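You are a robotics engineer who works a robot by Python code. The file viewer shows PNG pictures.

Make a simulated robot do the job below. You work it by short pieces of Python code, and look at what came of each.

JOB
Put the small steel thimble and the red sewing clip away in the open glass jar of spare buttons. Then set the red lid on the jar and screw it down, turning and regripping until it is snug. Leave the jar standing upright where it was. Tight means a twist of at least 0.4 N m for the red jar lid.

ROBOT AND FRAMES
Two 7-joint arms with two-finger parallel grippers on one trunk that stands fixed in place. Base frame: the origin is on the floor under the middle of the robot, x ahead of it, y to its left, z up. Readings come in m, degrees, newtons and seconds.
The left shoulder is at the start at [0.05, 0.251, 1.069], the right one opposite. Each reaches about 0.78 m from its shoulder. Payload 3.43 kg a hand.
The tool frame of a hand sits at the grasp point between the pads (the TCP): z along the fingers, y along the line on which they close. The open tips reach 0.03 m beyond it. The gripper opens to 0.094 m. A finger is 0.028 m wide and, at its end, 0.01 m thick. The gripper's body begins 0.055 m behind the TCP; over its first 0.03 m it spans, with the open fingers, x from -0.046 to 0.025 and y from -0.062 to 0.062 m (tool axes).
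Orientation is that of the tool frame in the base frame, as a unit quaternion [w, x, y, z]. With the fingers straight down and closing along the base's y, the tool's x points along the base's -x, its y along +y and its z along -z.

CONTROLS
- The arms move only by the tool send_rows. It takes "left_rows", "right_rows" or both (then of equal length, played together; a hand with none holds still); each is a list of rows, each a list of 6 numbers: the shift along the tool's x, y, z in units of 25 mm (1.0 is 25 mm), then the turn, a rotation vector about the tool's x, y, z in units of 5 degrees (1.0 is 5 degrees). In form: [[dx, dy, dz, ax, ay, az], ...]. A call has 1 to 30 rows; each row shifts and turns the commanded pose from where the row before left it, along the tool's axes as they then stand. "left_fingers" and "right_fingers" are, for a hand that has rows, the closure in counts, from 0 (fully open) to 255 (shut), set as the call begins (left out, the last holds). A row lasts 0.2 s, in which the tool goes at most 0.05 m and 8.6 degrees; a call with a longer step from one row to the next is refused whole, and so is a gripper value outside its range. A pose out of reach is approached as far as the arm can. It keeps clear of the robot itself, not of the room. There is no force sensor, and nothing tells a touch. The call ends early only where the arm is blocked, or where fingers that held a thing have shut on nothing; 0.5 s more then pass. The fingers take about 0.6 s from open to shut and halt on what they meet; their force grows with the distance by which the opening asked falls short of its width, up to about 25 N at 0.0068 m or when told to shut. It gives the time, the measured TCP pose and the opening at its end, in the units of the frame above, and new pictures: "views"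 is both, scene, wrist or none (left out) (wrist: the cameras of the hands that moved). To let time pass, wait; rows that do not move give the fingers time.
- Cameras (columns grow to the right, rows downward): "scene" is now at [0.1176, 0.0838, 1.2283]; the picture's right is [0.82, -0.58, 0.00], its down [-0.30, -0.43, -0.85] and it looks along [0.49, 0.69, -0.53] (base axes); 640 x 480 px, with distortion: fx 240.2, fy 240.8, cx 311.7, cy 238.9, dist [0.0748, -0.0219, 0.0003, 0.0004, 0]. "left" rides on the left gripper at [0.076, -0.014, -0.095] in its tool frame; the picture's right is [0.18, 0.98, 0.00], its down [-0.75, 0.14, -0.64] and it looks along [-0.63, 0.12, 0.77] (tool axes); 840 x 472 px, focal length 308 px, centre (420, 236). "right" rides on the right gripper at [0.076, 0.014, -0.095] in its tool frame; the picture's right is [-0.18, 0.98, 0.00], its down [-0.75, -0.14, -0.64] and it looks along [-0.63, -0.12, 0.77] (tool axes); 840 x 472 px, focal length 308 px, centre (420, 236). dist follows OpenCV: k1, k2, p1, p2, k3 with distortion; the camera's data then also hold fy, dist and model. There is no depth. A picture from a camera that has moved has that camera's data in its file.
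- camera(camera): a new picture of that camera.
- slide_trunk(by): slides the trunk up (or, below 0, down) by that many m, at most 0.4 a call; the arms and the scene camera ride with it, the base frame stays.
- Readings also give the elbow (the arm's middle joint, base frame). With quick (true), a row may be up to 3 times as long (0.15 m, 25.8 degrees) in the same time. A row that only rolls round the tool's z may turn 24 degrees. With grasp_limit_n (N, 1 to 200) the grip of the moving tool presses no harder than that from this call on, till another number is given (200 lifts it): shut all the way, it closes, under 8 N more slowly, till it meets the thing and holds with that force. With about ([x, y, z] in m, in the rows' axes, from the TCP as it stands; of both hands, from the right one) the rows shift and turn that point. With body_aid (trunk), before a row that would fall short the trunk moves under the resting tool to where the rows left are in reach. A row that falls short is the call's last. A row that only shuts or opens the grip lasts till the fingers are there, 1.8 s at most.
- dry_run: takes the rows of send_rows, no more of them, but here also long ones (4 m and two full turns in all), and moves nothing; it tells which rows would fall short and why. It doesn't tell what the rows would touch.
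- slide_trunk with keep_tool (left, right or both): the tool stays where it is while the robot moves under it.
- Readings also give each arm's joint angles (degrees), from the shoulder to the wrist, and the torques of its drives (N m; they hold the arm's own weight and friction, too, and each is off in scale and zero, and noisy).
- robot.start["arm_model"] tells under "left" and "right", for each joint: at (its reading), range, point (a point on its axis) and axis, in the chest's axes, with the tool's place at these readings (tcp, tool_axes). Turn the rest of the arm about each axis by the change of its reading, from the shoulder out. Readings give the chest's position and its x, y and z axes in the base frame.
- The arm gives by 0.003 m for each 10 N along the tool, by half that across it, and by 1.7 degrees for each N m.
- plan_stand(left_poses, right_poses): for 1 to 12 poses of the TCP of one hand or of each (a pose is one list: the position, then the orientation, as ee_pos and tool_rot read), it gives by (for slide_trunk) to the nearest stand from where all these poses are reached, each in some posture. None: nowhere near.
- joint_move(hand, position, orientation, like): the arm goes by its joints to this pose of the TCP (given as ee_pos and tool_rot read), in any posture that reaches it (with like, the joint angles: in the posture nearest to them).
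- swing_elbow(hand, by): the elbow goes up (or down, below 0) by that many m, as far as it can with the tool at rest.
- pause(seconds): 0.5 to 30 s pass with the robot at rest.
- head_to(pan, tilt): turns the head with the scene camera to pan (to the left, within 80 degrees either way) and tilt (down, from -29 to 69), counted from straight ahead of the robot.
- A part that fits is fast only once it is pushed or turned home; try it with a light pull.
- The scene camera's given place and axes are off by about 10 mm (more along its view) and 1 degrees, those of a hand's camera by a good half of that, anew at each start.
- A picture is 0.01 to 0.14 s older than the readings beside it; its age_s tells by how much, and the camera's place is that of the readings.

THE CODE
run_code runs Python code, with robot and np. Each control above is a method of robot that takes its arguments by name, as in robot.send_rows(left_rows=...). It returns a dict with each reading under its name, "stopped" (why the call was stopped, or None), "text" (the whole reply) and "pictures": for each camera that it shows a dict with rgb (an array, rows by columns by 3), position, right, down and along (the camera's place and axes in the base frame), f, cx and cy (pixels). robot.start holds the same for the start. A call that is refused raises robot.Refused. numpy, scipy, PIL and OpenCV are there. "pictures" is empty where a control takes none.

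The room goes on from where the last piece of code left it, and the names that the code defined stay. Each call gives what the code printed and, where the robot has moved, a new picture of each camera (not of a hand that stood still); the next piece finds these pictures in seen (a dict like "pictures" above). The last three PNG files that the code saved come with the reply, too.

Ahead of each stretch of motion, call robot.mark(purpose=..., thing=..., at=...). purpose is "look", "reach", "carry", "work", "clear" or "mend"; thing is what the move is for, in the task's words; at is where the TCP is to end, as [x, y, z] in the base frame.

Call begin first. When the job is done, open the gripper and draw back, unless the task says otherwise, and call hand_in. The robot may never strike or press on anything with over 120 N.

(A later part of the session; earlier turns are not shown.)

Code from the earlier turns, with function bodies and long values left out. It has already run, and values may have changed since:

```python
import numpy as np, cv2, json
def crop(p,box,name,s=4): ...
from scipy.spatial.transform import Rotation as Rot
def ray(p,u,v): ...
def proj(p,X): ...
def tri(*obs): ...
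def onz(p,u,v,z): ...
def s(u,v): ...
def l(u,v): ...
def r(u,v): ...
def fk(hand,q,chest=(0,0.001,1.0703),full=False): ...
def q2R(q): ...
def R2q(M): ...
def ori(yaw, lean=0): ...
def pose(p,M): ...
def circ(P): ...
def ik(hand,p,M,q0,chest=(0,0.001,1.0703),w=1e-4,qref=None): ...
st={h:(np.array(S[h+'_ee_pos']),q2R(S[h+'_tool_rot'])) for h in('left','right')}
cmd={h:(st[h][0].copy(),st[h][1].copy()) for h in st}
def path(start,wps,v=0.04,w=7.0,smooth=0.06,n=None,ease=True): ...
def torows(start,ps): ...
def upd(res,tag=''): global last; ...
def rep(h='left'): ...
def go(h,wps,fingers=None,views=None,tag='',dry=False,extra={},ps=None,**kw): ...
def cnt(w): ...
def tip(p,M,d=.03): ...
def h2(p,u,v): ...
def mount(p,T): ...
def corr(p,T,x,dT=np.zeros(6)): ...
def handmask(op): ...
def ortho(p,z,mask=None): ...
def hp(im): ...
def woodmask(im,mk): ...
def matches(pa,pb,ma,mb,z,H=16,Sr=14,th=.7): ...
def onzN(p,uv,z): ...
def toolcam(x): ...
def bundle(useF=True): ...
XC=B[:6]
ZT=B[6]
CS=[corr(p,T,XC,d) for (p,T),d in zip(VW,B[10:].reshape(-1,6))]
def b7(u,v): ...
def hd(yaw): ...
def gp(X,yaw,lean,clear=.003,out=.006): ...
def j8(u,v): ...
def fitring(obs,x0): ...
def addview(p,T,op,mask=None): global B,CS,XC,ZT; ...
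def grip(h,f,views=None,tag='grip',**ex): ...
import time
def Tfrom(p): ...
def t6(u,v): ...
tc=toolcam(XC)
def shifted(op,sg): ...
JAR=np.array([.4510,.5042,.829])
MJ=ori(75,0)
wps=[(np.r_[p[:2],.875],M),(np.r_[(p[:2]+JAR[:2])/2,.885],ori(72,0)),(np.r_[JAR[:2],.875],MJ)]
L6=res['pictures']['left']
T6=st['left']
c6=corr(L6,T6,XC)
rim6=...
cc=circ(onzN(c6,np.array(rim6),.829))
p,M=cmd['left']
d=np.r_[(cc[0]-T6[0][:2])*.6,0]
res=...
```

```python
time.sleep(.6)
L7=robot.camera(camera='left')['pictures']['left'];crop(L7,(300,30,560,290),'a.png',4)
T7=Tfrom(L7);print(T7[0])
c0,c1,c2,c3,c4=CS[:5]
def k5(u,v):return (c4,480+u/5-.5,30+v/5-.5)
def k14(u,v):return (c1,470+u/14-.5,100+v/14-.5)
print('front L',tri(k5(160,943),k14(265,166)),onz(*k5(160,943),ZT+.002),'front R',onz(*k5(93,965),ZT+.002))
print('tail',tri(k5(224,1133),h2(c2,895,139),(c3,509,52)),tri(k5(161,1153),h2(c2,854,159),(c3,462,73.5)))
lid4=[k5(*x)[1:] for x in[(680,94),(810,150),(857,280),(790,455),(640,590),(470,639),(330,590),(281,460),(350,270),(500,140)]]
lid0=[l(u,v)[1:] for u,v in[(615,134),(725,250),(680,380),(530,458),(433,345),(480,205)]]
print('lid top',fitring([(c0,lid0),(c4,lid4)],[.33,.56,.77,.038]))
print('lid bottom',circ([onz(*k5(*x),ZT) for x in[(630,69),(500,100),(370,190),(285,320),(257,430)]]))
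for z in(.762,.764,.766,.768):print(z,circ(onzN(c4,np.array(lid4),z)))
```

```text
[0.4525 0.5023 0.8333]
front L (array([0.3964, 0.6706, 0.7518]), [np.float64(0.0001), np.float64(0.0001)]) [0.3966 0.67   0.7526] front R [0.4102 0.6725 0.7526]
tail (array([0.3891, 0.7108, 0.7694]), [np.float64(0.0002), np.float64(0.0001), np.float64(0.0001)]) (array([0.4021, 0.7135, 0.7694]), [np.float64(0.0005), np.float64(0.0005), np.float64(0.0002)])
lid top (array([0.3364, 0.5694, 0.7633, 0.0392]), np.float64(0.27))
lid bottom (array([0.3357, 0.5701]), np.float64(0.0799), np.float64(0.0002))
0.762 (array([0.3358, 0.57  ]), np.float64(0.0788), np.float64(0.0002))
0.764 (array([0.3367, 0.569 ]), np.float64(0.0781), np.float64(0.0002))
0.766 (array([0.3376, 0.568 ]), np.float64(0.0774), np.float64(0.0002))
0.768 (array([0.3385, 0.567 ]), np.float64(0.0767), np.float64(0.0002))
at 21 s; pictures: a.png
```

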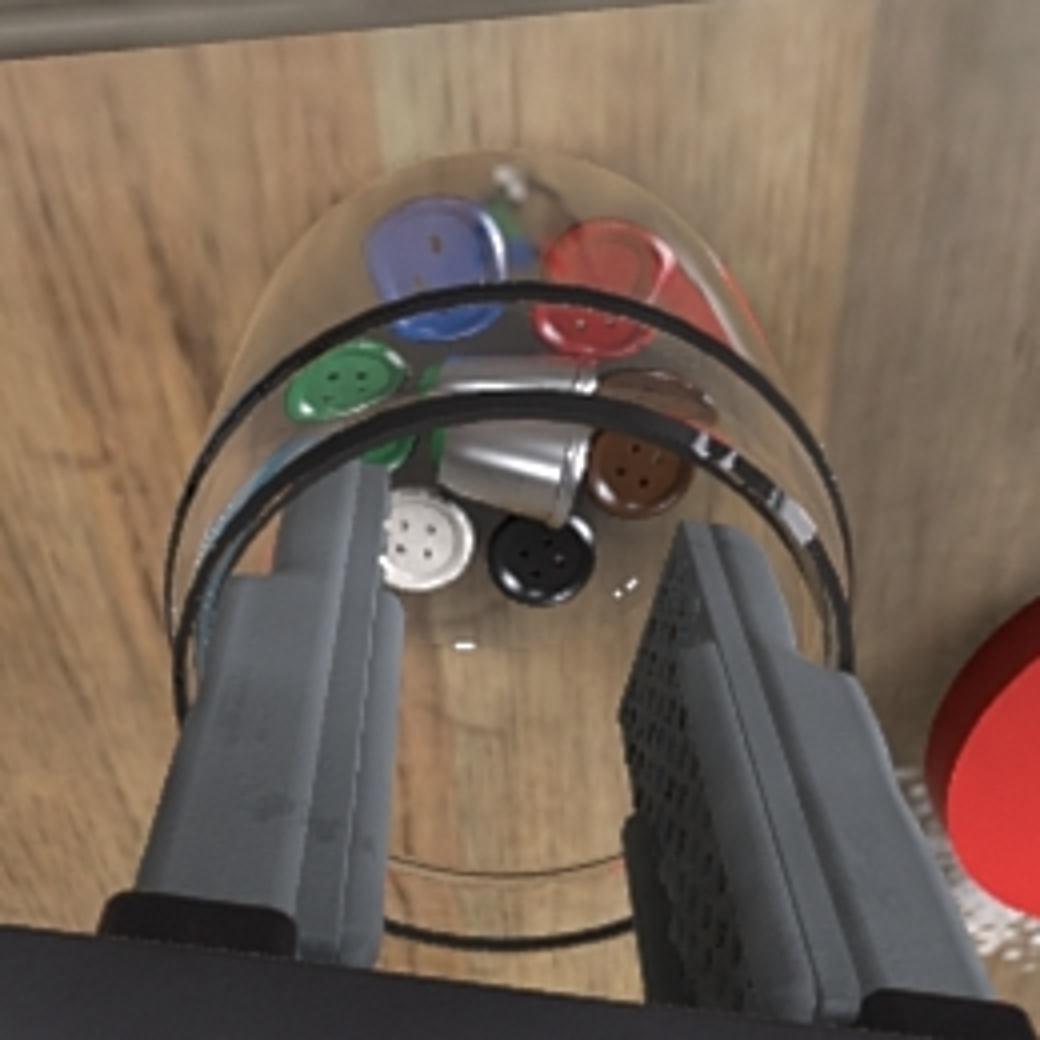

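```python
p,M=cmd['left']
robot.mark(purpose='clear',thing='glass jar',at=[float(p[0]),float(p[1]),.885])
res=grip('left',cnt(.022),'wrist');print(res['text'])
```

```text
left t 21.9 stop None pos [0.4511 0.5022 0.8356] err mm [ 0.3 -0.9  0.6] rot err [-0.16  0.02 -0.02] open 0.024
  q [-40.0, 121.6, 24.3, 79.3, 117.9, -76.3, 78.1] tau [11.54, 9.51, 4.3, -2.5, 0.04, -0.17, 0.04] chest [0.0008, 0.0001, 0.9705] elbow [0.1681, 0.4999, 1.0827]
clock: 21.9
left_ee_pos: [0.4511, 0.5022, 0.8356]
left_tool_rot: [-0.001, -0.609, 0.794, -0.001]
left_opening: 0.024
left_joint angles: [-40.0, 121.6, 24.3, 79.3, 117.9, -76.3, 78.1]
left_joint torques: [11.54, 9.51, 4.3, -2.5, 0.04, -0.17, 0.04]
left_elbow: [0.1681, 0.4999, 1.0827]
right_ee_pos: [0.4, 0.0519, 0.9981]
right_tool_rot: [0.0, 0.001, 1.0, -0.001]
right_opening: 0.0942
right_joint angles: [109.4, -5.7, -71.4, 66.6, -77.8, 112.3, -102.1]
right_joint torques: [13.19, 1.98, 6.09, -1.07, 0.0, -0.01, -0.03]
right_elbow: [0.3255, -0.2029, 1.0736]
left joints allow a turn about the tool's z of: [250.0, -110.0]
trunk travel left (down, up): [-0.185, 0.246]
chest position: [0.0008, 0.0001, 0.9705]
chest axes: [[1.0, 0.0, 0.0], [0.0, 1.0, 0.0], [0.0, 0.0, 1.0]]
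head pan, tilt: [54.7, 31.7]
at 22 s; pictures: scene, left
```

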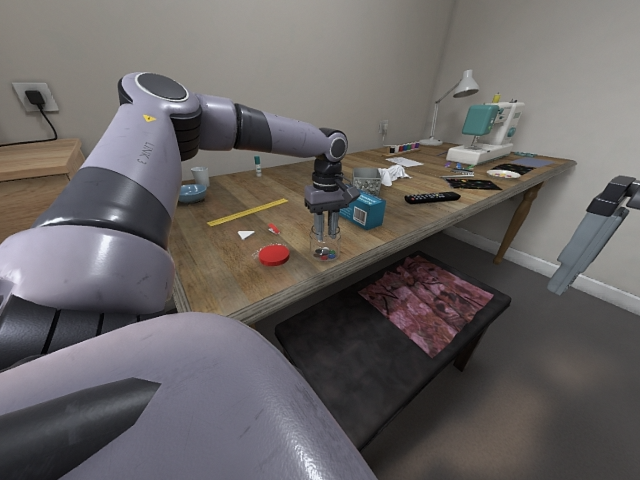

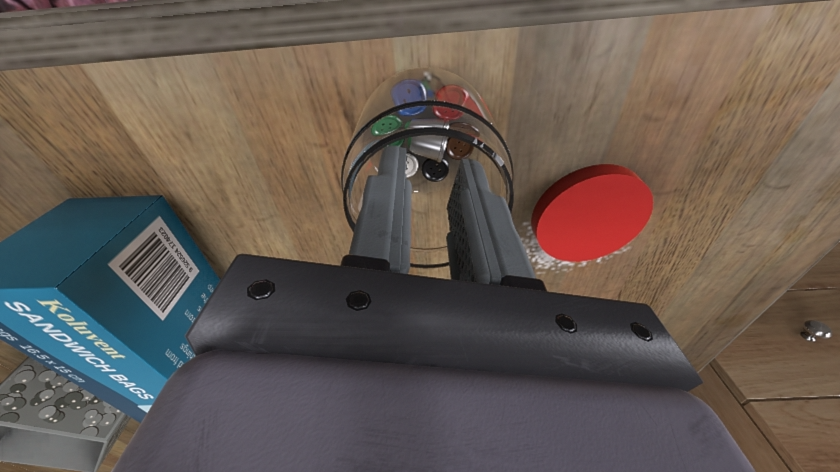

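```python
CL=np.array([.3995,.6917,ZT]);CY=100.8
p,M=cmd['left']
for lean in(8,12,16):
    g=gp(CL,CY,lean,clear=.002,out=.003)
    wps=[(np.r_[p[:2],.885],M),([.435,.565,.885],ori(83,3)),(g[0]-.05*g[1][:,2],g[1])]
    rows=torows(cmd['left'],path(cmd['left'],wps+[g],v=.035));t=robot.dry_run(left_rows=rows)['text'];print(lean,t)
    if t.startswith('every'):break
else: raise SystemExit
lean+=2;g=gp(CL,CY,lean,clear=.002,out=.003);CLEAN=lean
wps[-1]=(g[0]-.05*g[1][:,2],g[1])
robot.mark(purpose='reach',thing='red sewing clip',at=[float(x) for x in g[0]])
ps=path(cmd['left'],wps,v=.03,smooth=.035);print(np.array([x[0] for x in ps]))
res=go('left',None,ps=ps,views='both',tag='preClip')
L8=res['pictures']['left'];crop(L8,(330,80,530,220),'b.png',7)
```

```text
8 every row is in reach
[[0.4508 0.5031 0.8486]
 [0.4506 0.5037 0.8752]
 [0.4463 0.5206 0.8849]
 [0.4396 0.547  0.885 ]
 [0.4328 0.5726 0.8813]
 [0.4259 0.5967 0.871 ]
 [0.4189 0.6208 0.8603]
 [0.412  0.6449 0.8497]
 [0.405  0.669  0.8391]
 [0.4015 0.681  0.8337]]
left t 24.4 stop None pos [0.4002 0.6822 0.8312] err mm [-1.3  1.2 -2.5] rot err [ 0.05 -0.22  0.1 ] open 0.0208
  q [-40.9, 115.4, 17.0, 56.1, 111.1, -77.8, 78.9] tau [10.61, 12.19, 3.41, -2.7, -0.18, 0.0, 0.08] chest [0.0008, -0.0, 0.9705] elbow [0.1509, 0.5169, 1.058]
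at 24 s; pictures: scene, left, b.png
```

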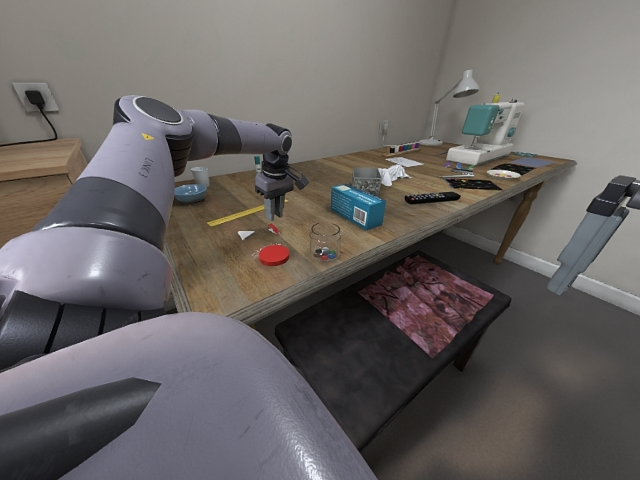

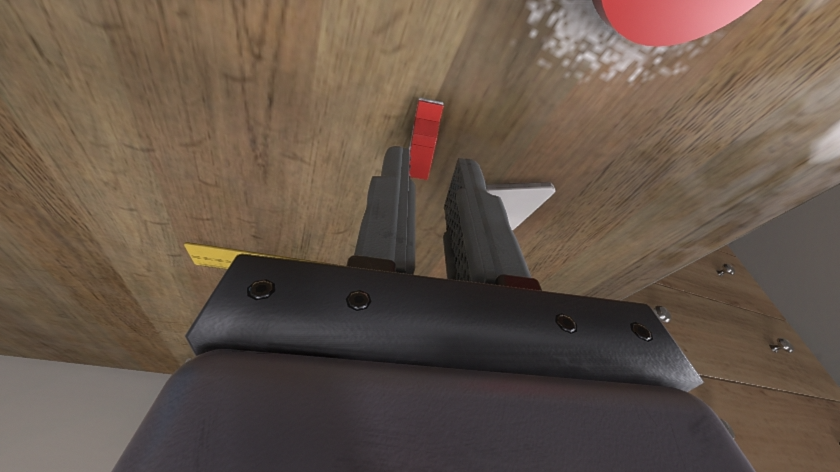

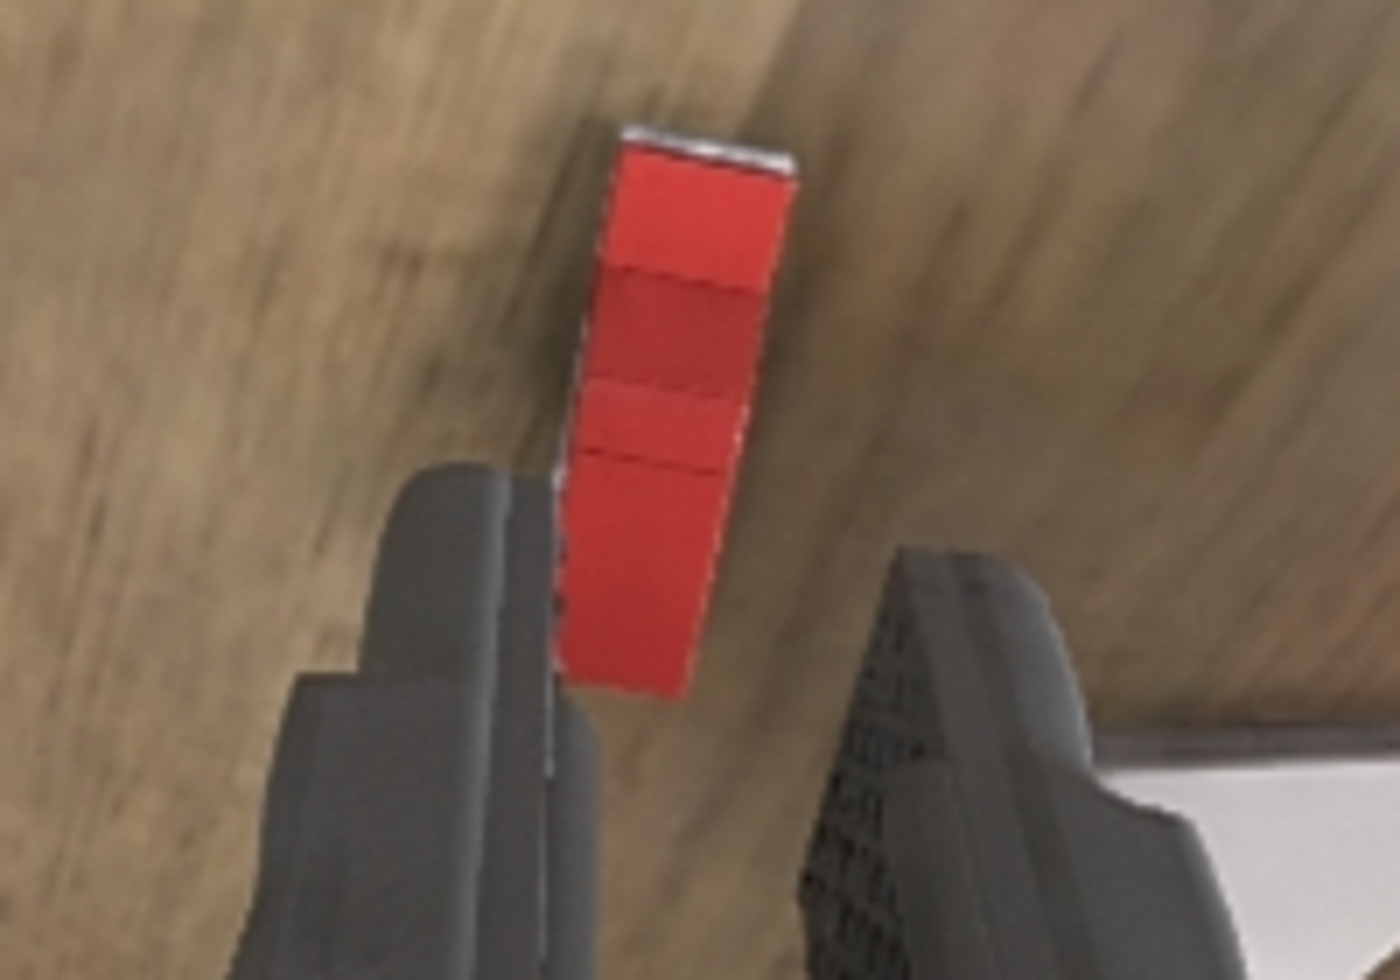

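```python
c8=corr(L8,st['left'],XC)
def k7(u,v):return (c8,330+u/7-.5,80+v/7-.5)
Q=np.array([onz(*k7(620,132),ZT+.002),onz(*k7(799,163),ZT+.002),onz(*k7(686,700),.7694)]);print(Q,Tfrom(L8)[0])
cen=(Q[0]+Q[2])/2;print(cen)
assert np.linalg.norm(cen[:2]-CL[:2])<.003
g=gp(CL,CY,CLEAN,clear=.003,out=.002)
res=go('left',[g],v=.013,fingers=cnt(.036),views='wrist',tag='atClip')
L9=res['pictures']['left'];crop(L9,(330,100,530,250),'b.png',6);print(Tfrom(L9)[0])
```

```text
[[0.4091 0.6748 0.7526]
 [0.3951 0.6716 0.7526]
 [0.3873 0.7123 0.7694]] [0.3984 0.682  0.8313]
[0.3982 0.6936 0.761 ]
left t 25.8 stop None pos [0.3999 0.6893 0.784 ] err mm [-0.2  0.8 -1.5] rot err [ 0.04 -0.22  0.17] open 0.0361
  q [-49.5, 114.6, 18.7, 54.6, 113.2, -71.5, 78.2] tau [10.93, 10.37, 3.15, -2.81, -0.22, -0.07, 0.08] chest [0.0008, 0.0001, 0.9705] elbow [0.1611, 0.5177, 1.0413]
[0.3993 0.6894 0.7836]
at 26 s; pictures: scene, left, b.png
```

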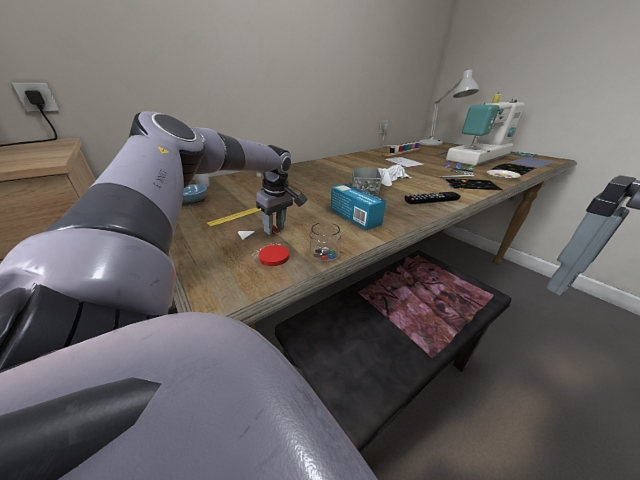

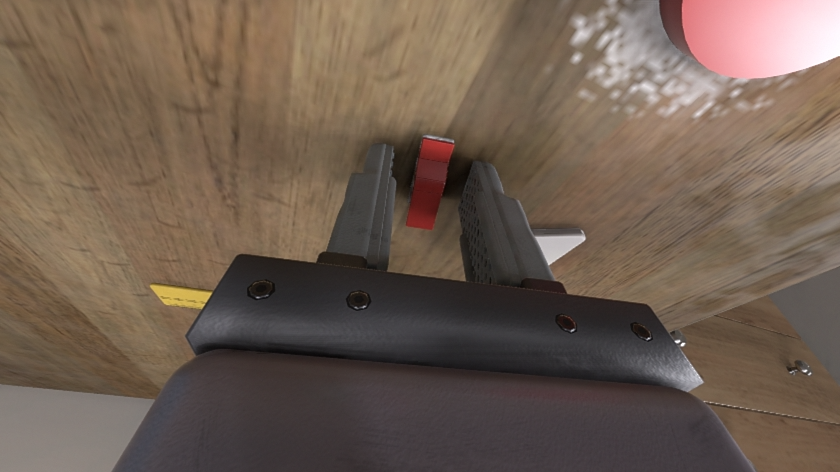

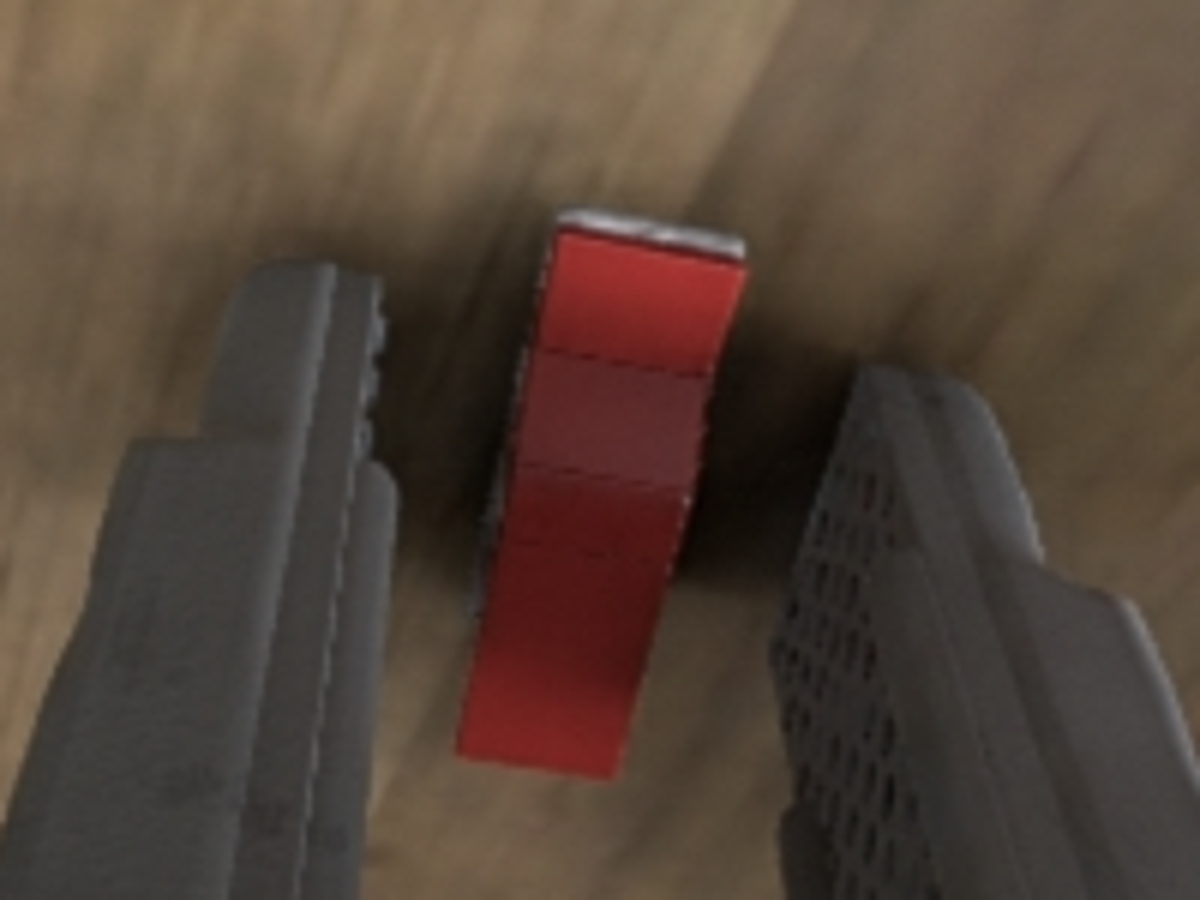

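```python
res=grip('left',255,'wrist',grasp_limit_n=10)
crop(res['pictures']['left'],(330,100,530,250),'b.png',5)
c7=corr(L7,((T7[0]+np.array([.4511,.5022,.8356]))/2,T7[1]),XC)
rim7=[(300+u/4-.5,30+v/4-.5) for u,v in[(530,391),(330,445),(210,560),(171,690),(500,950),(855,660),(815,520),(690,425)]]
print(circ(onzN(c7,np.array(rim7),.829)))
```

```text
left t 27.8 stop None pos [0.3998 0.6893 0.7841] err mm [-0.3  0.8 -1.4] rot err [ 0.04 -0.22  0.17] open 0.0138
  q [-49.4, 114.6, 18.7, 54.6, 113.2, -71.5, 78.2] tau [10.45, 10.82, 3.26, -3.13, -0.14, -0.09, 0.02] chest [0.0008, 0.0001, 0.9705] elbow [0.1611, 0.5177, 1.0413]
(array([0.4528, 0.502 ]), np.float64(0.0705), np.float64(0.0004))
at 28 s; pictures: scene, left, b.png
```

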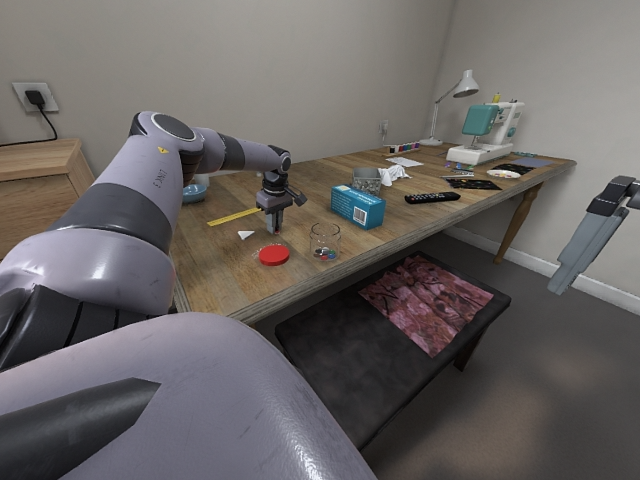

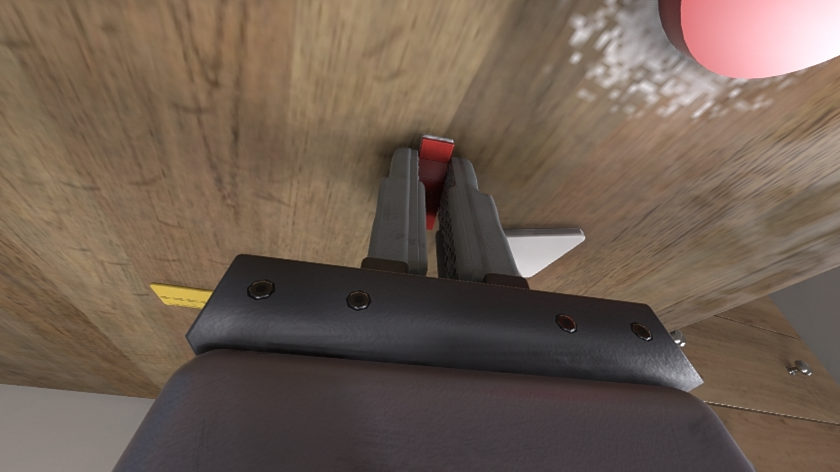

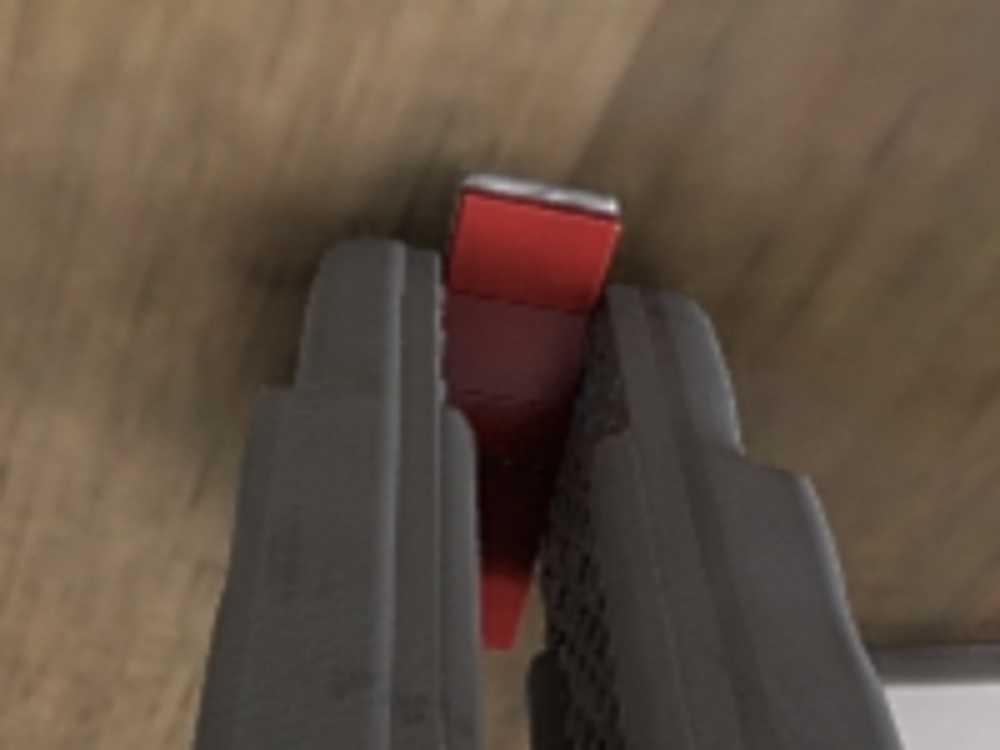

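```python
JAR0=JAR.copy();JAR=np.array([.4526,.5022,.829])
p,M=cmd['left'];MJ=ori(105,0)
robot.mark(purpose='carry',thing='red sewing clip',at=[float(JAR[0]),float(JAR[1]),.835])
tgt=JAR+hd(105)*.001+[0,-.001,0]
wps=[(p+[0,-.005,.05],M),([.430,.585,.888],ori(103,3)),(np.r_[tgt[:2],.885],MJ)]
go('left',wps,dry=True)
res=go('left',wps,v=.028,smooth=.06,views='both',tag='overJar2')
L10=res['pictures']['left'];crop(L10,(300,30,560,260),'b.png',5)
```

```text
8 every row is in reach
left t 30.3 stop None pos [0.4512 0.5036 0.8825] err mm [-1.1  1.4 -2.5] rot err [-0.41  0.03  0.37] open 0.0138
  q [-34.4, 124.9, 22.0, 76.2, 122.2, -81.4, 105.9] tau [11.26, 9.8, 4.58, -2.95, 0.14, -0.24, 0.01] chest [0.0008, 0.0002, 0.971] elbow [0.1646, 0.4919, 1.1048]
at 30 s; pictures: scene, left, b.png
```

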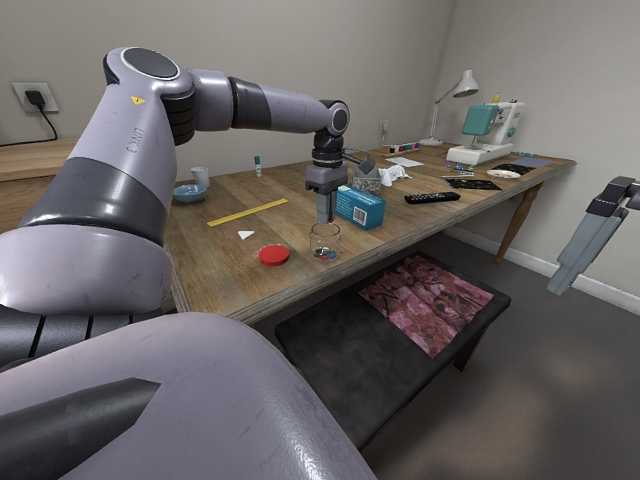

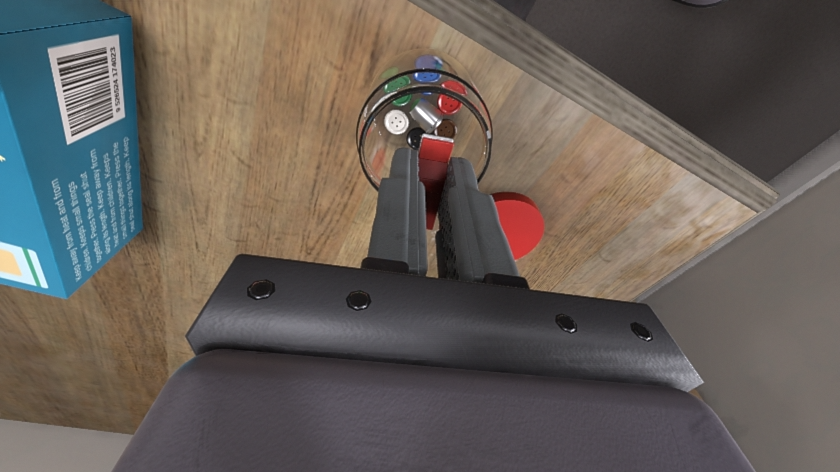

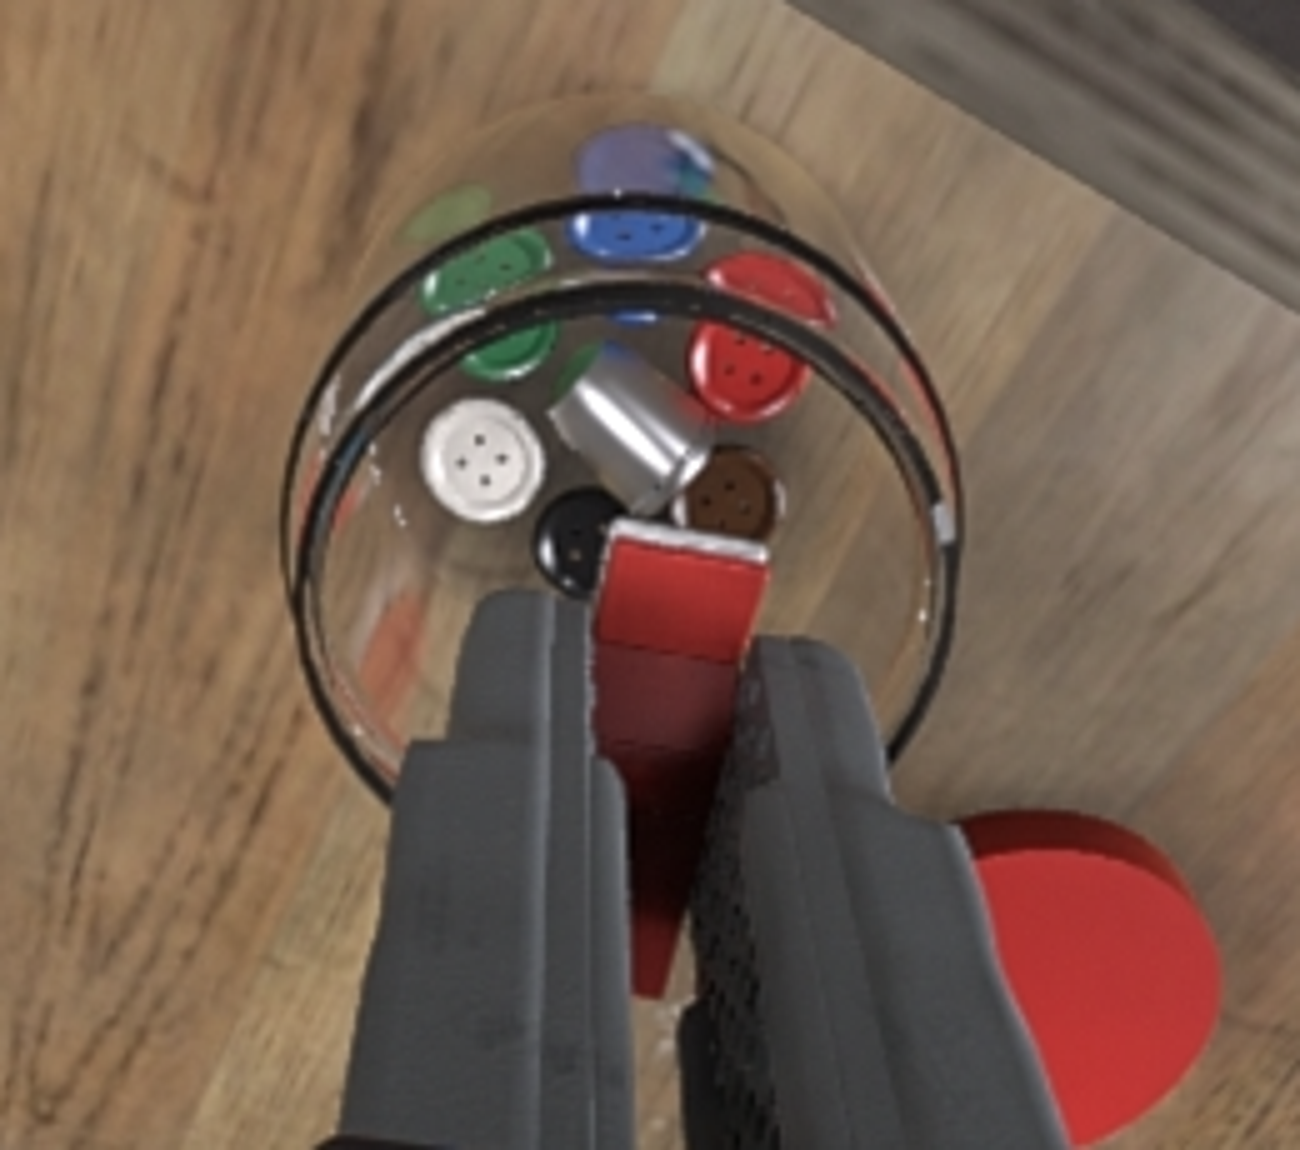

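```python
def Tavg(p,h='left'):
    a=Tfrom(p);return ((a[0]+st[h][0])/2,Rot.from_matrix([a[1],st[h][1]]).mean().as_matrix())
T10=Tavg(L10);c10=corr(L10,T10,XC)
rim10=[(300+u/5-.5,30+v/5-.5) for u,v in[(630,280),(430,345),(315,500),(291,610),(330,745),(385,803),(895,765),(955,610),(935,480),(810,332)]]
cc=circ(onzN(c10,np.array(rim10),.829));print(cc,T10[0])
assert np.linalg.norm(cc[0]-T10[0][:2])<.004
p,M=cmd['left']
res=go('left',[(np.r_[p[:2],.834],M)],v=.015,views='wrist',tag='inJar2')
crop(res['pictures']['left'],(300,30,560,290),'a.png',4)
if not res['stopped']:
    robot.mark(purpose='clear',thing='red sewing clip',at=[float(x) for x in cmd['left'][0]])
    res=grip('left',cnt(.020),'wrist')
    crop(res['pictures']['left'],(300,30,560,290),'b.png',4)
```

```text
(array([0.453 , 0.5014]), np.float64(0.0708), np.float64(0.0003)) [0.4515 0.5028 0.8821]
left t 31.8 stop None pos [0.4532 0.5032 0.8314] err mm [ 0.9  1.  -2.6] rot err [-0.25  0.05  0.37] open 0.0138
  q [-39.6, 123.4, 21.3, 78.7, 120.6, -74.3, 107.0] tau [11.94, 8.78, 4.23, -2.79, 0.1, -0.31, 0.02] chest [0.0008, 0.0001, 0.971] elbow [0.1741, 0.4956, 1.087]
left t 32.5 stop None pos [0.4531 0.5033 0.8314] err mm [ 0.8  1.1 -2.6] rot err [-0.41  0.03  0.37] open 0.0197
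  q [-39.6, 123.3, 21.3, 78.6, 120.6, -74.4, 106.9] tau [11.83, 9.47, 4.24, -2.51, 0.02, -0.15, 0.07] chest [0.0008, 0.0001, 0.971] elbow [0.1741, 0.4956, 1.087]
at 33 s; pictures: scene, left, a.png, b.png
```

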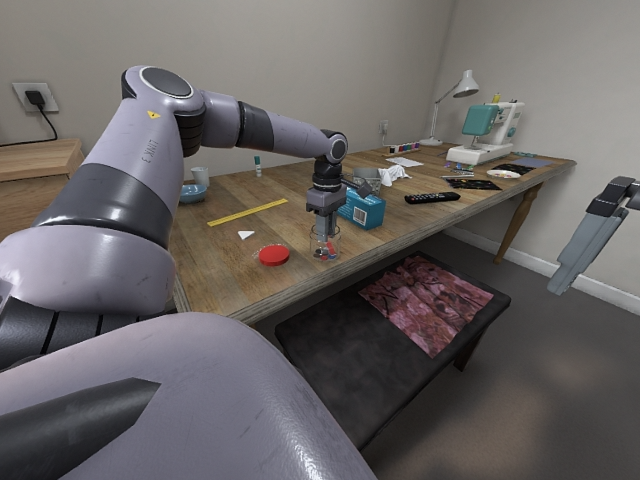

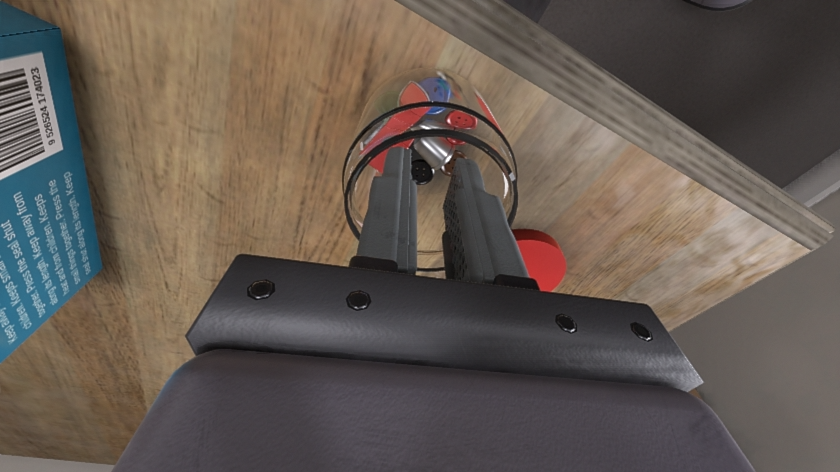

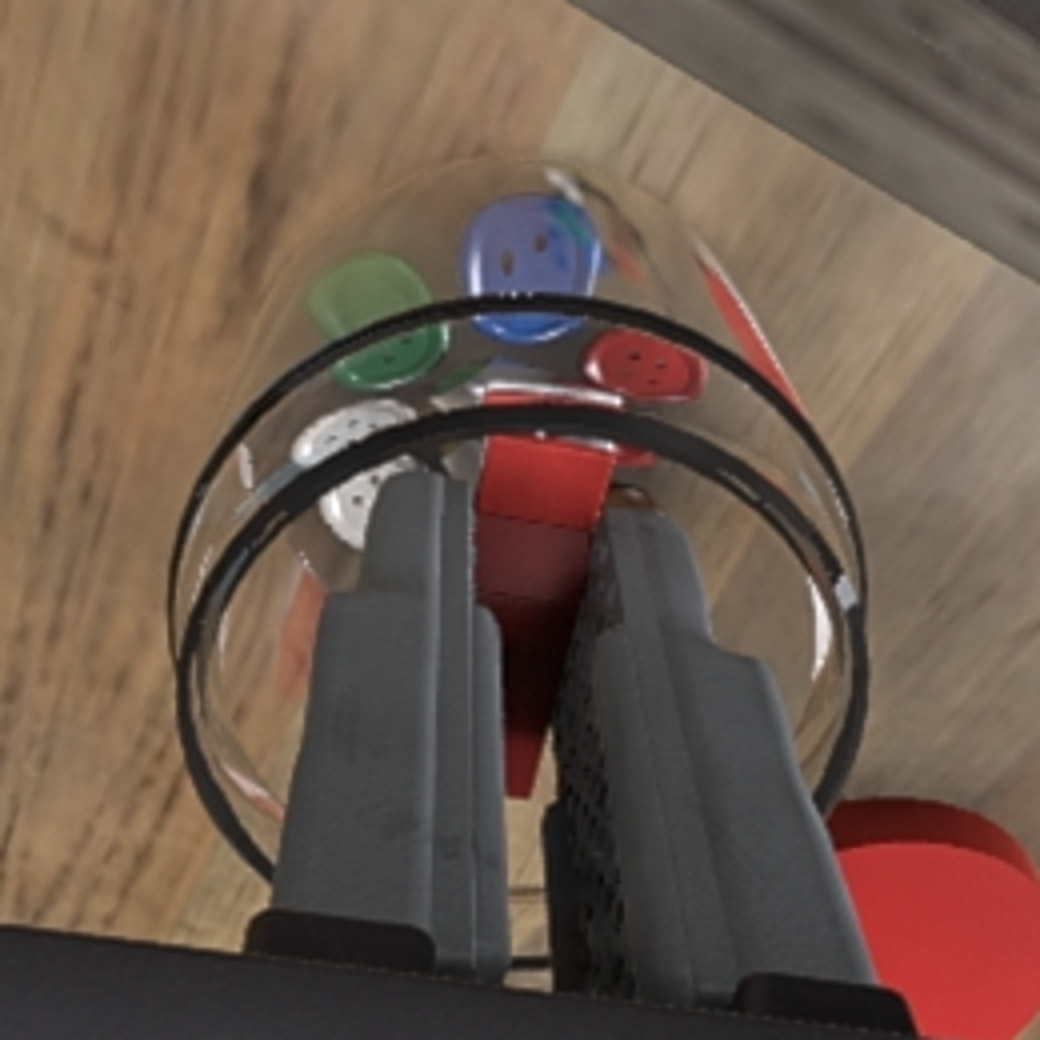

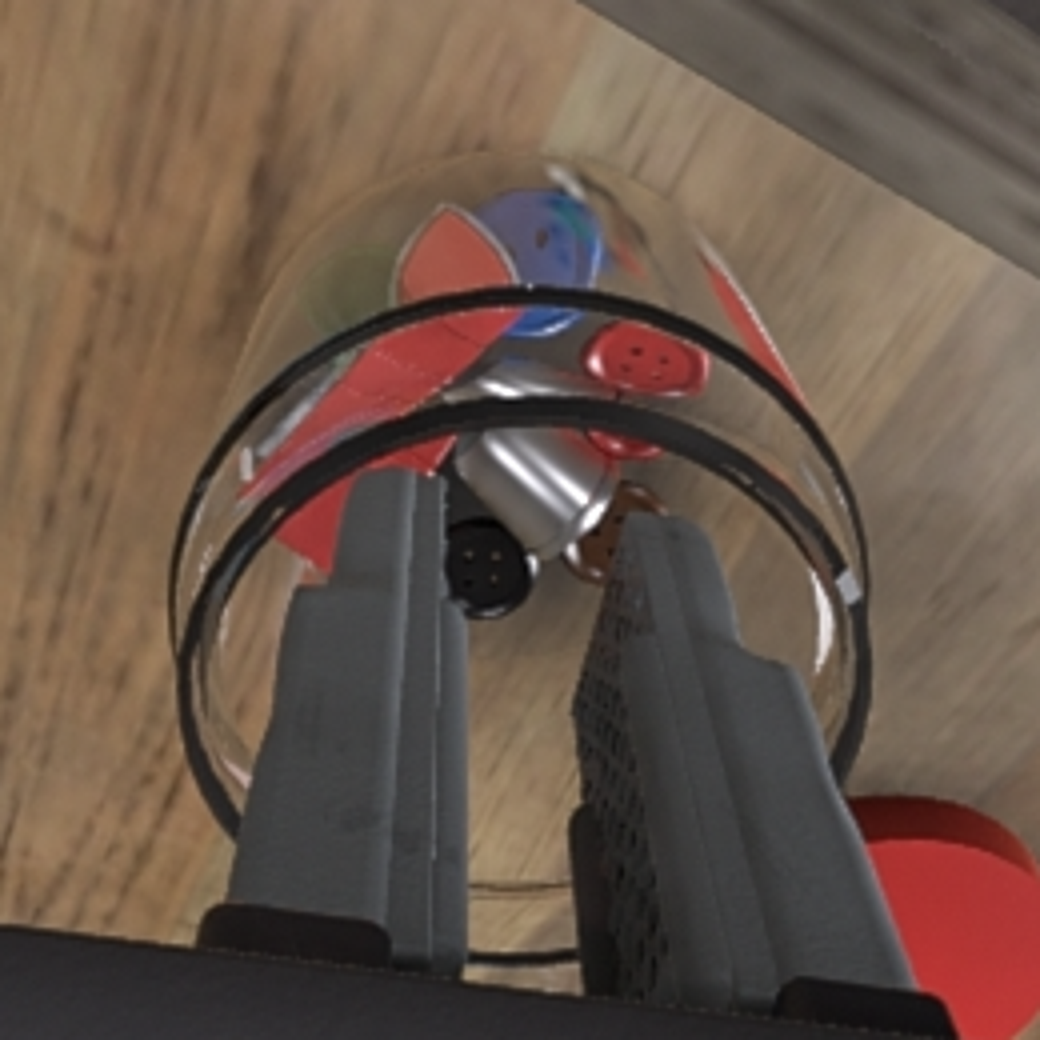

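```python
LID=np.array([.3358,.5702,ZT]);ML=ori(150,0)
p,M=cmd['left']
robot.mark(purpose='clear',thing='glass jar',at=[float(p[0]),float(p[1]),.885])
res=go('left',[(np.r_[p[:2],.885],M)],v=.026,views='wrist',tag='outJar2')
L11=res['pictures']['left'];T11=Tavg(L11);crop(L11,(300,30,560,260),'a.png',5)
assert not res['stopped']
robot.mark(purpose='reach',thing='red lid',at=[float(LID[0]),float(LID[1]),float(ZT+.032)])
wps=[([.365,.553,.885],ori(136,0)),(np.r_[LID[:2],.825],ML)]
go('left',wps,dry=True)
res=go('left',wps,v=.03,fingers=0,views='both',tag='preLid')
L12=res['pictures']['left'];T12=Tavg(L12);crop(L12,(300,30,580,260),'b.png',5)
```

```text
left t 33.6 stop None pos [0.4531 0.5023 0.8839] err mm [ 0.8  0.1 -1.1] rot err [-0.41  0.03  0.37] open 0.0197
  q [-34.6, 125.0, 22.2, 76.0, 122.3, -81.4, 105.8] tau [11.95, 10.41, 4.22, -2.7, 0.04, -0.27, 0.02] chest [0.0008, 0.0001, 0.971] elbow [0.1655, 0.4906, 1.1046]
8 every row is in reach
left t 35.6 stop None pos [0.3361 0.5689 0.8227] err mm [ 0.3 -1.3 -2.3] rot err [-0.39 -0.13  0.09] open 0.0941
  q [11.1, 107.9, -21.1, 93.6, 107.5, -79.7, 147.1] tau [5.89, 14.95, 5.31, -2.03, 0.06, -0.29, 0.02] chest [-0.0012, 0.0004, 0.971] elbow [0.0526, 0.536, 1.0572]
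at 36 s; pictures: scene, left, a.png, b.png
```

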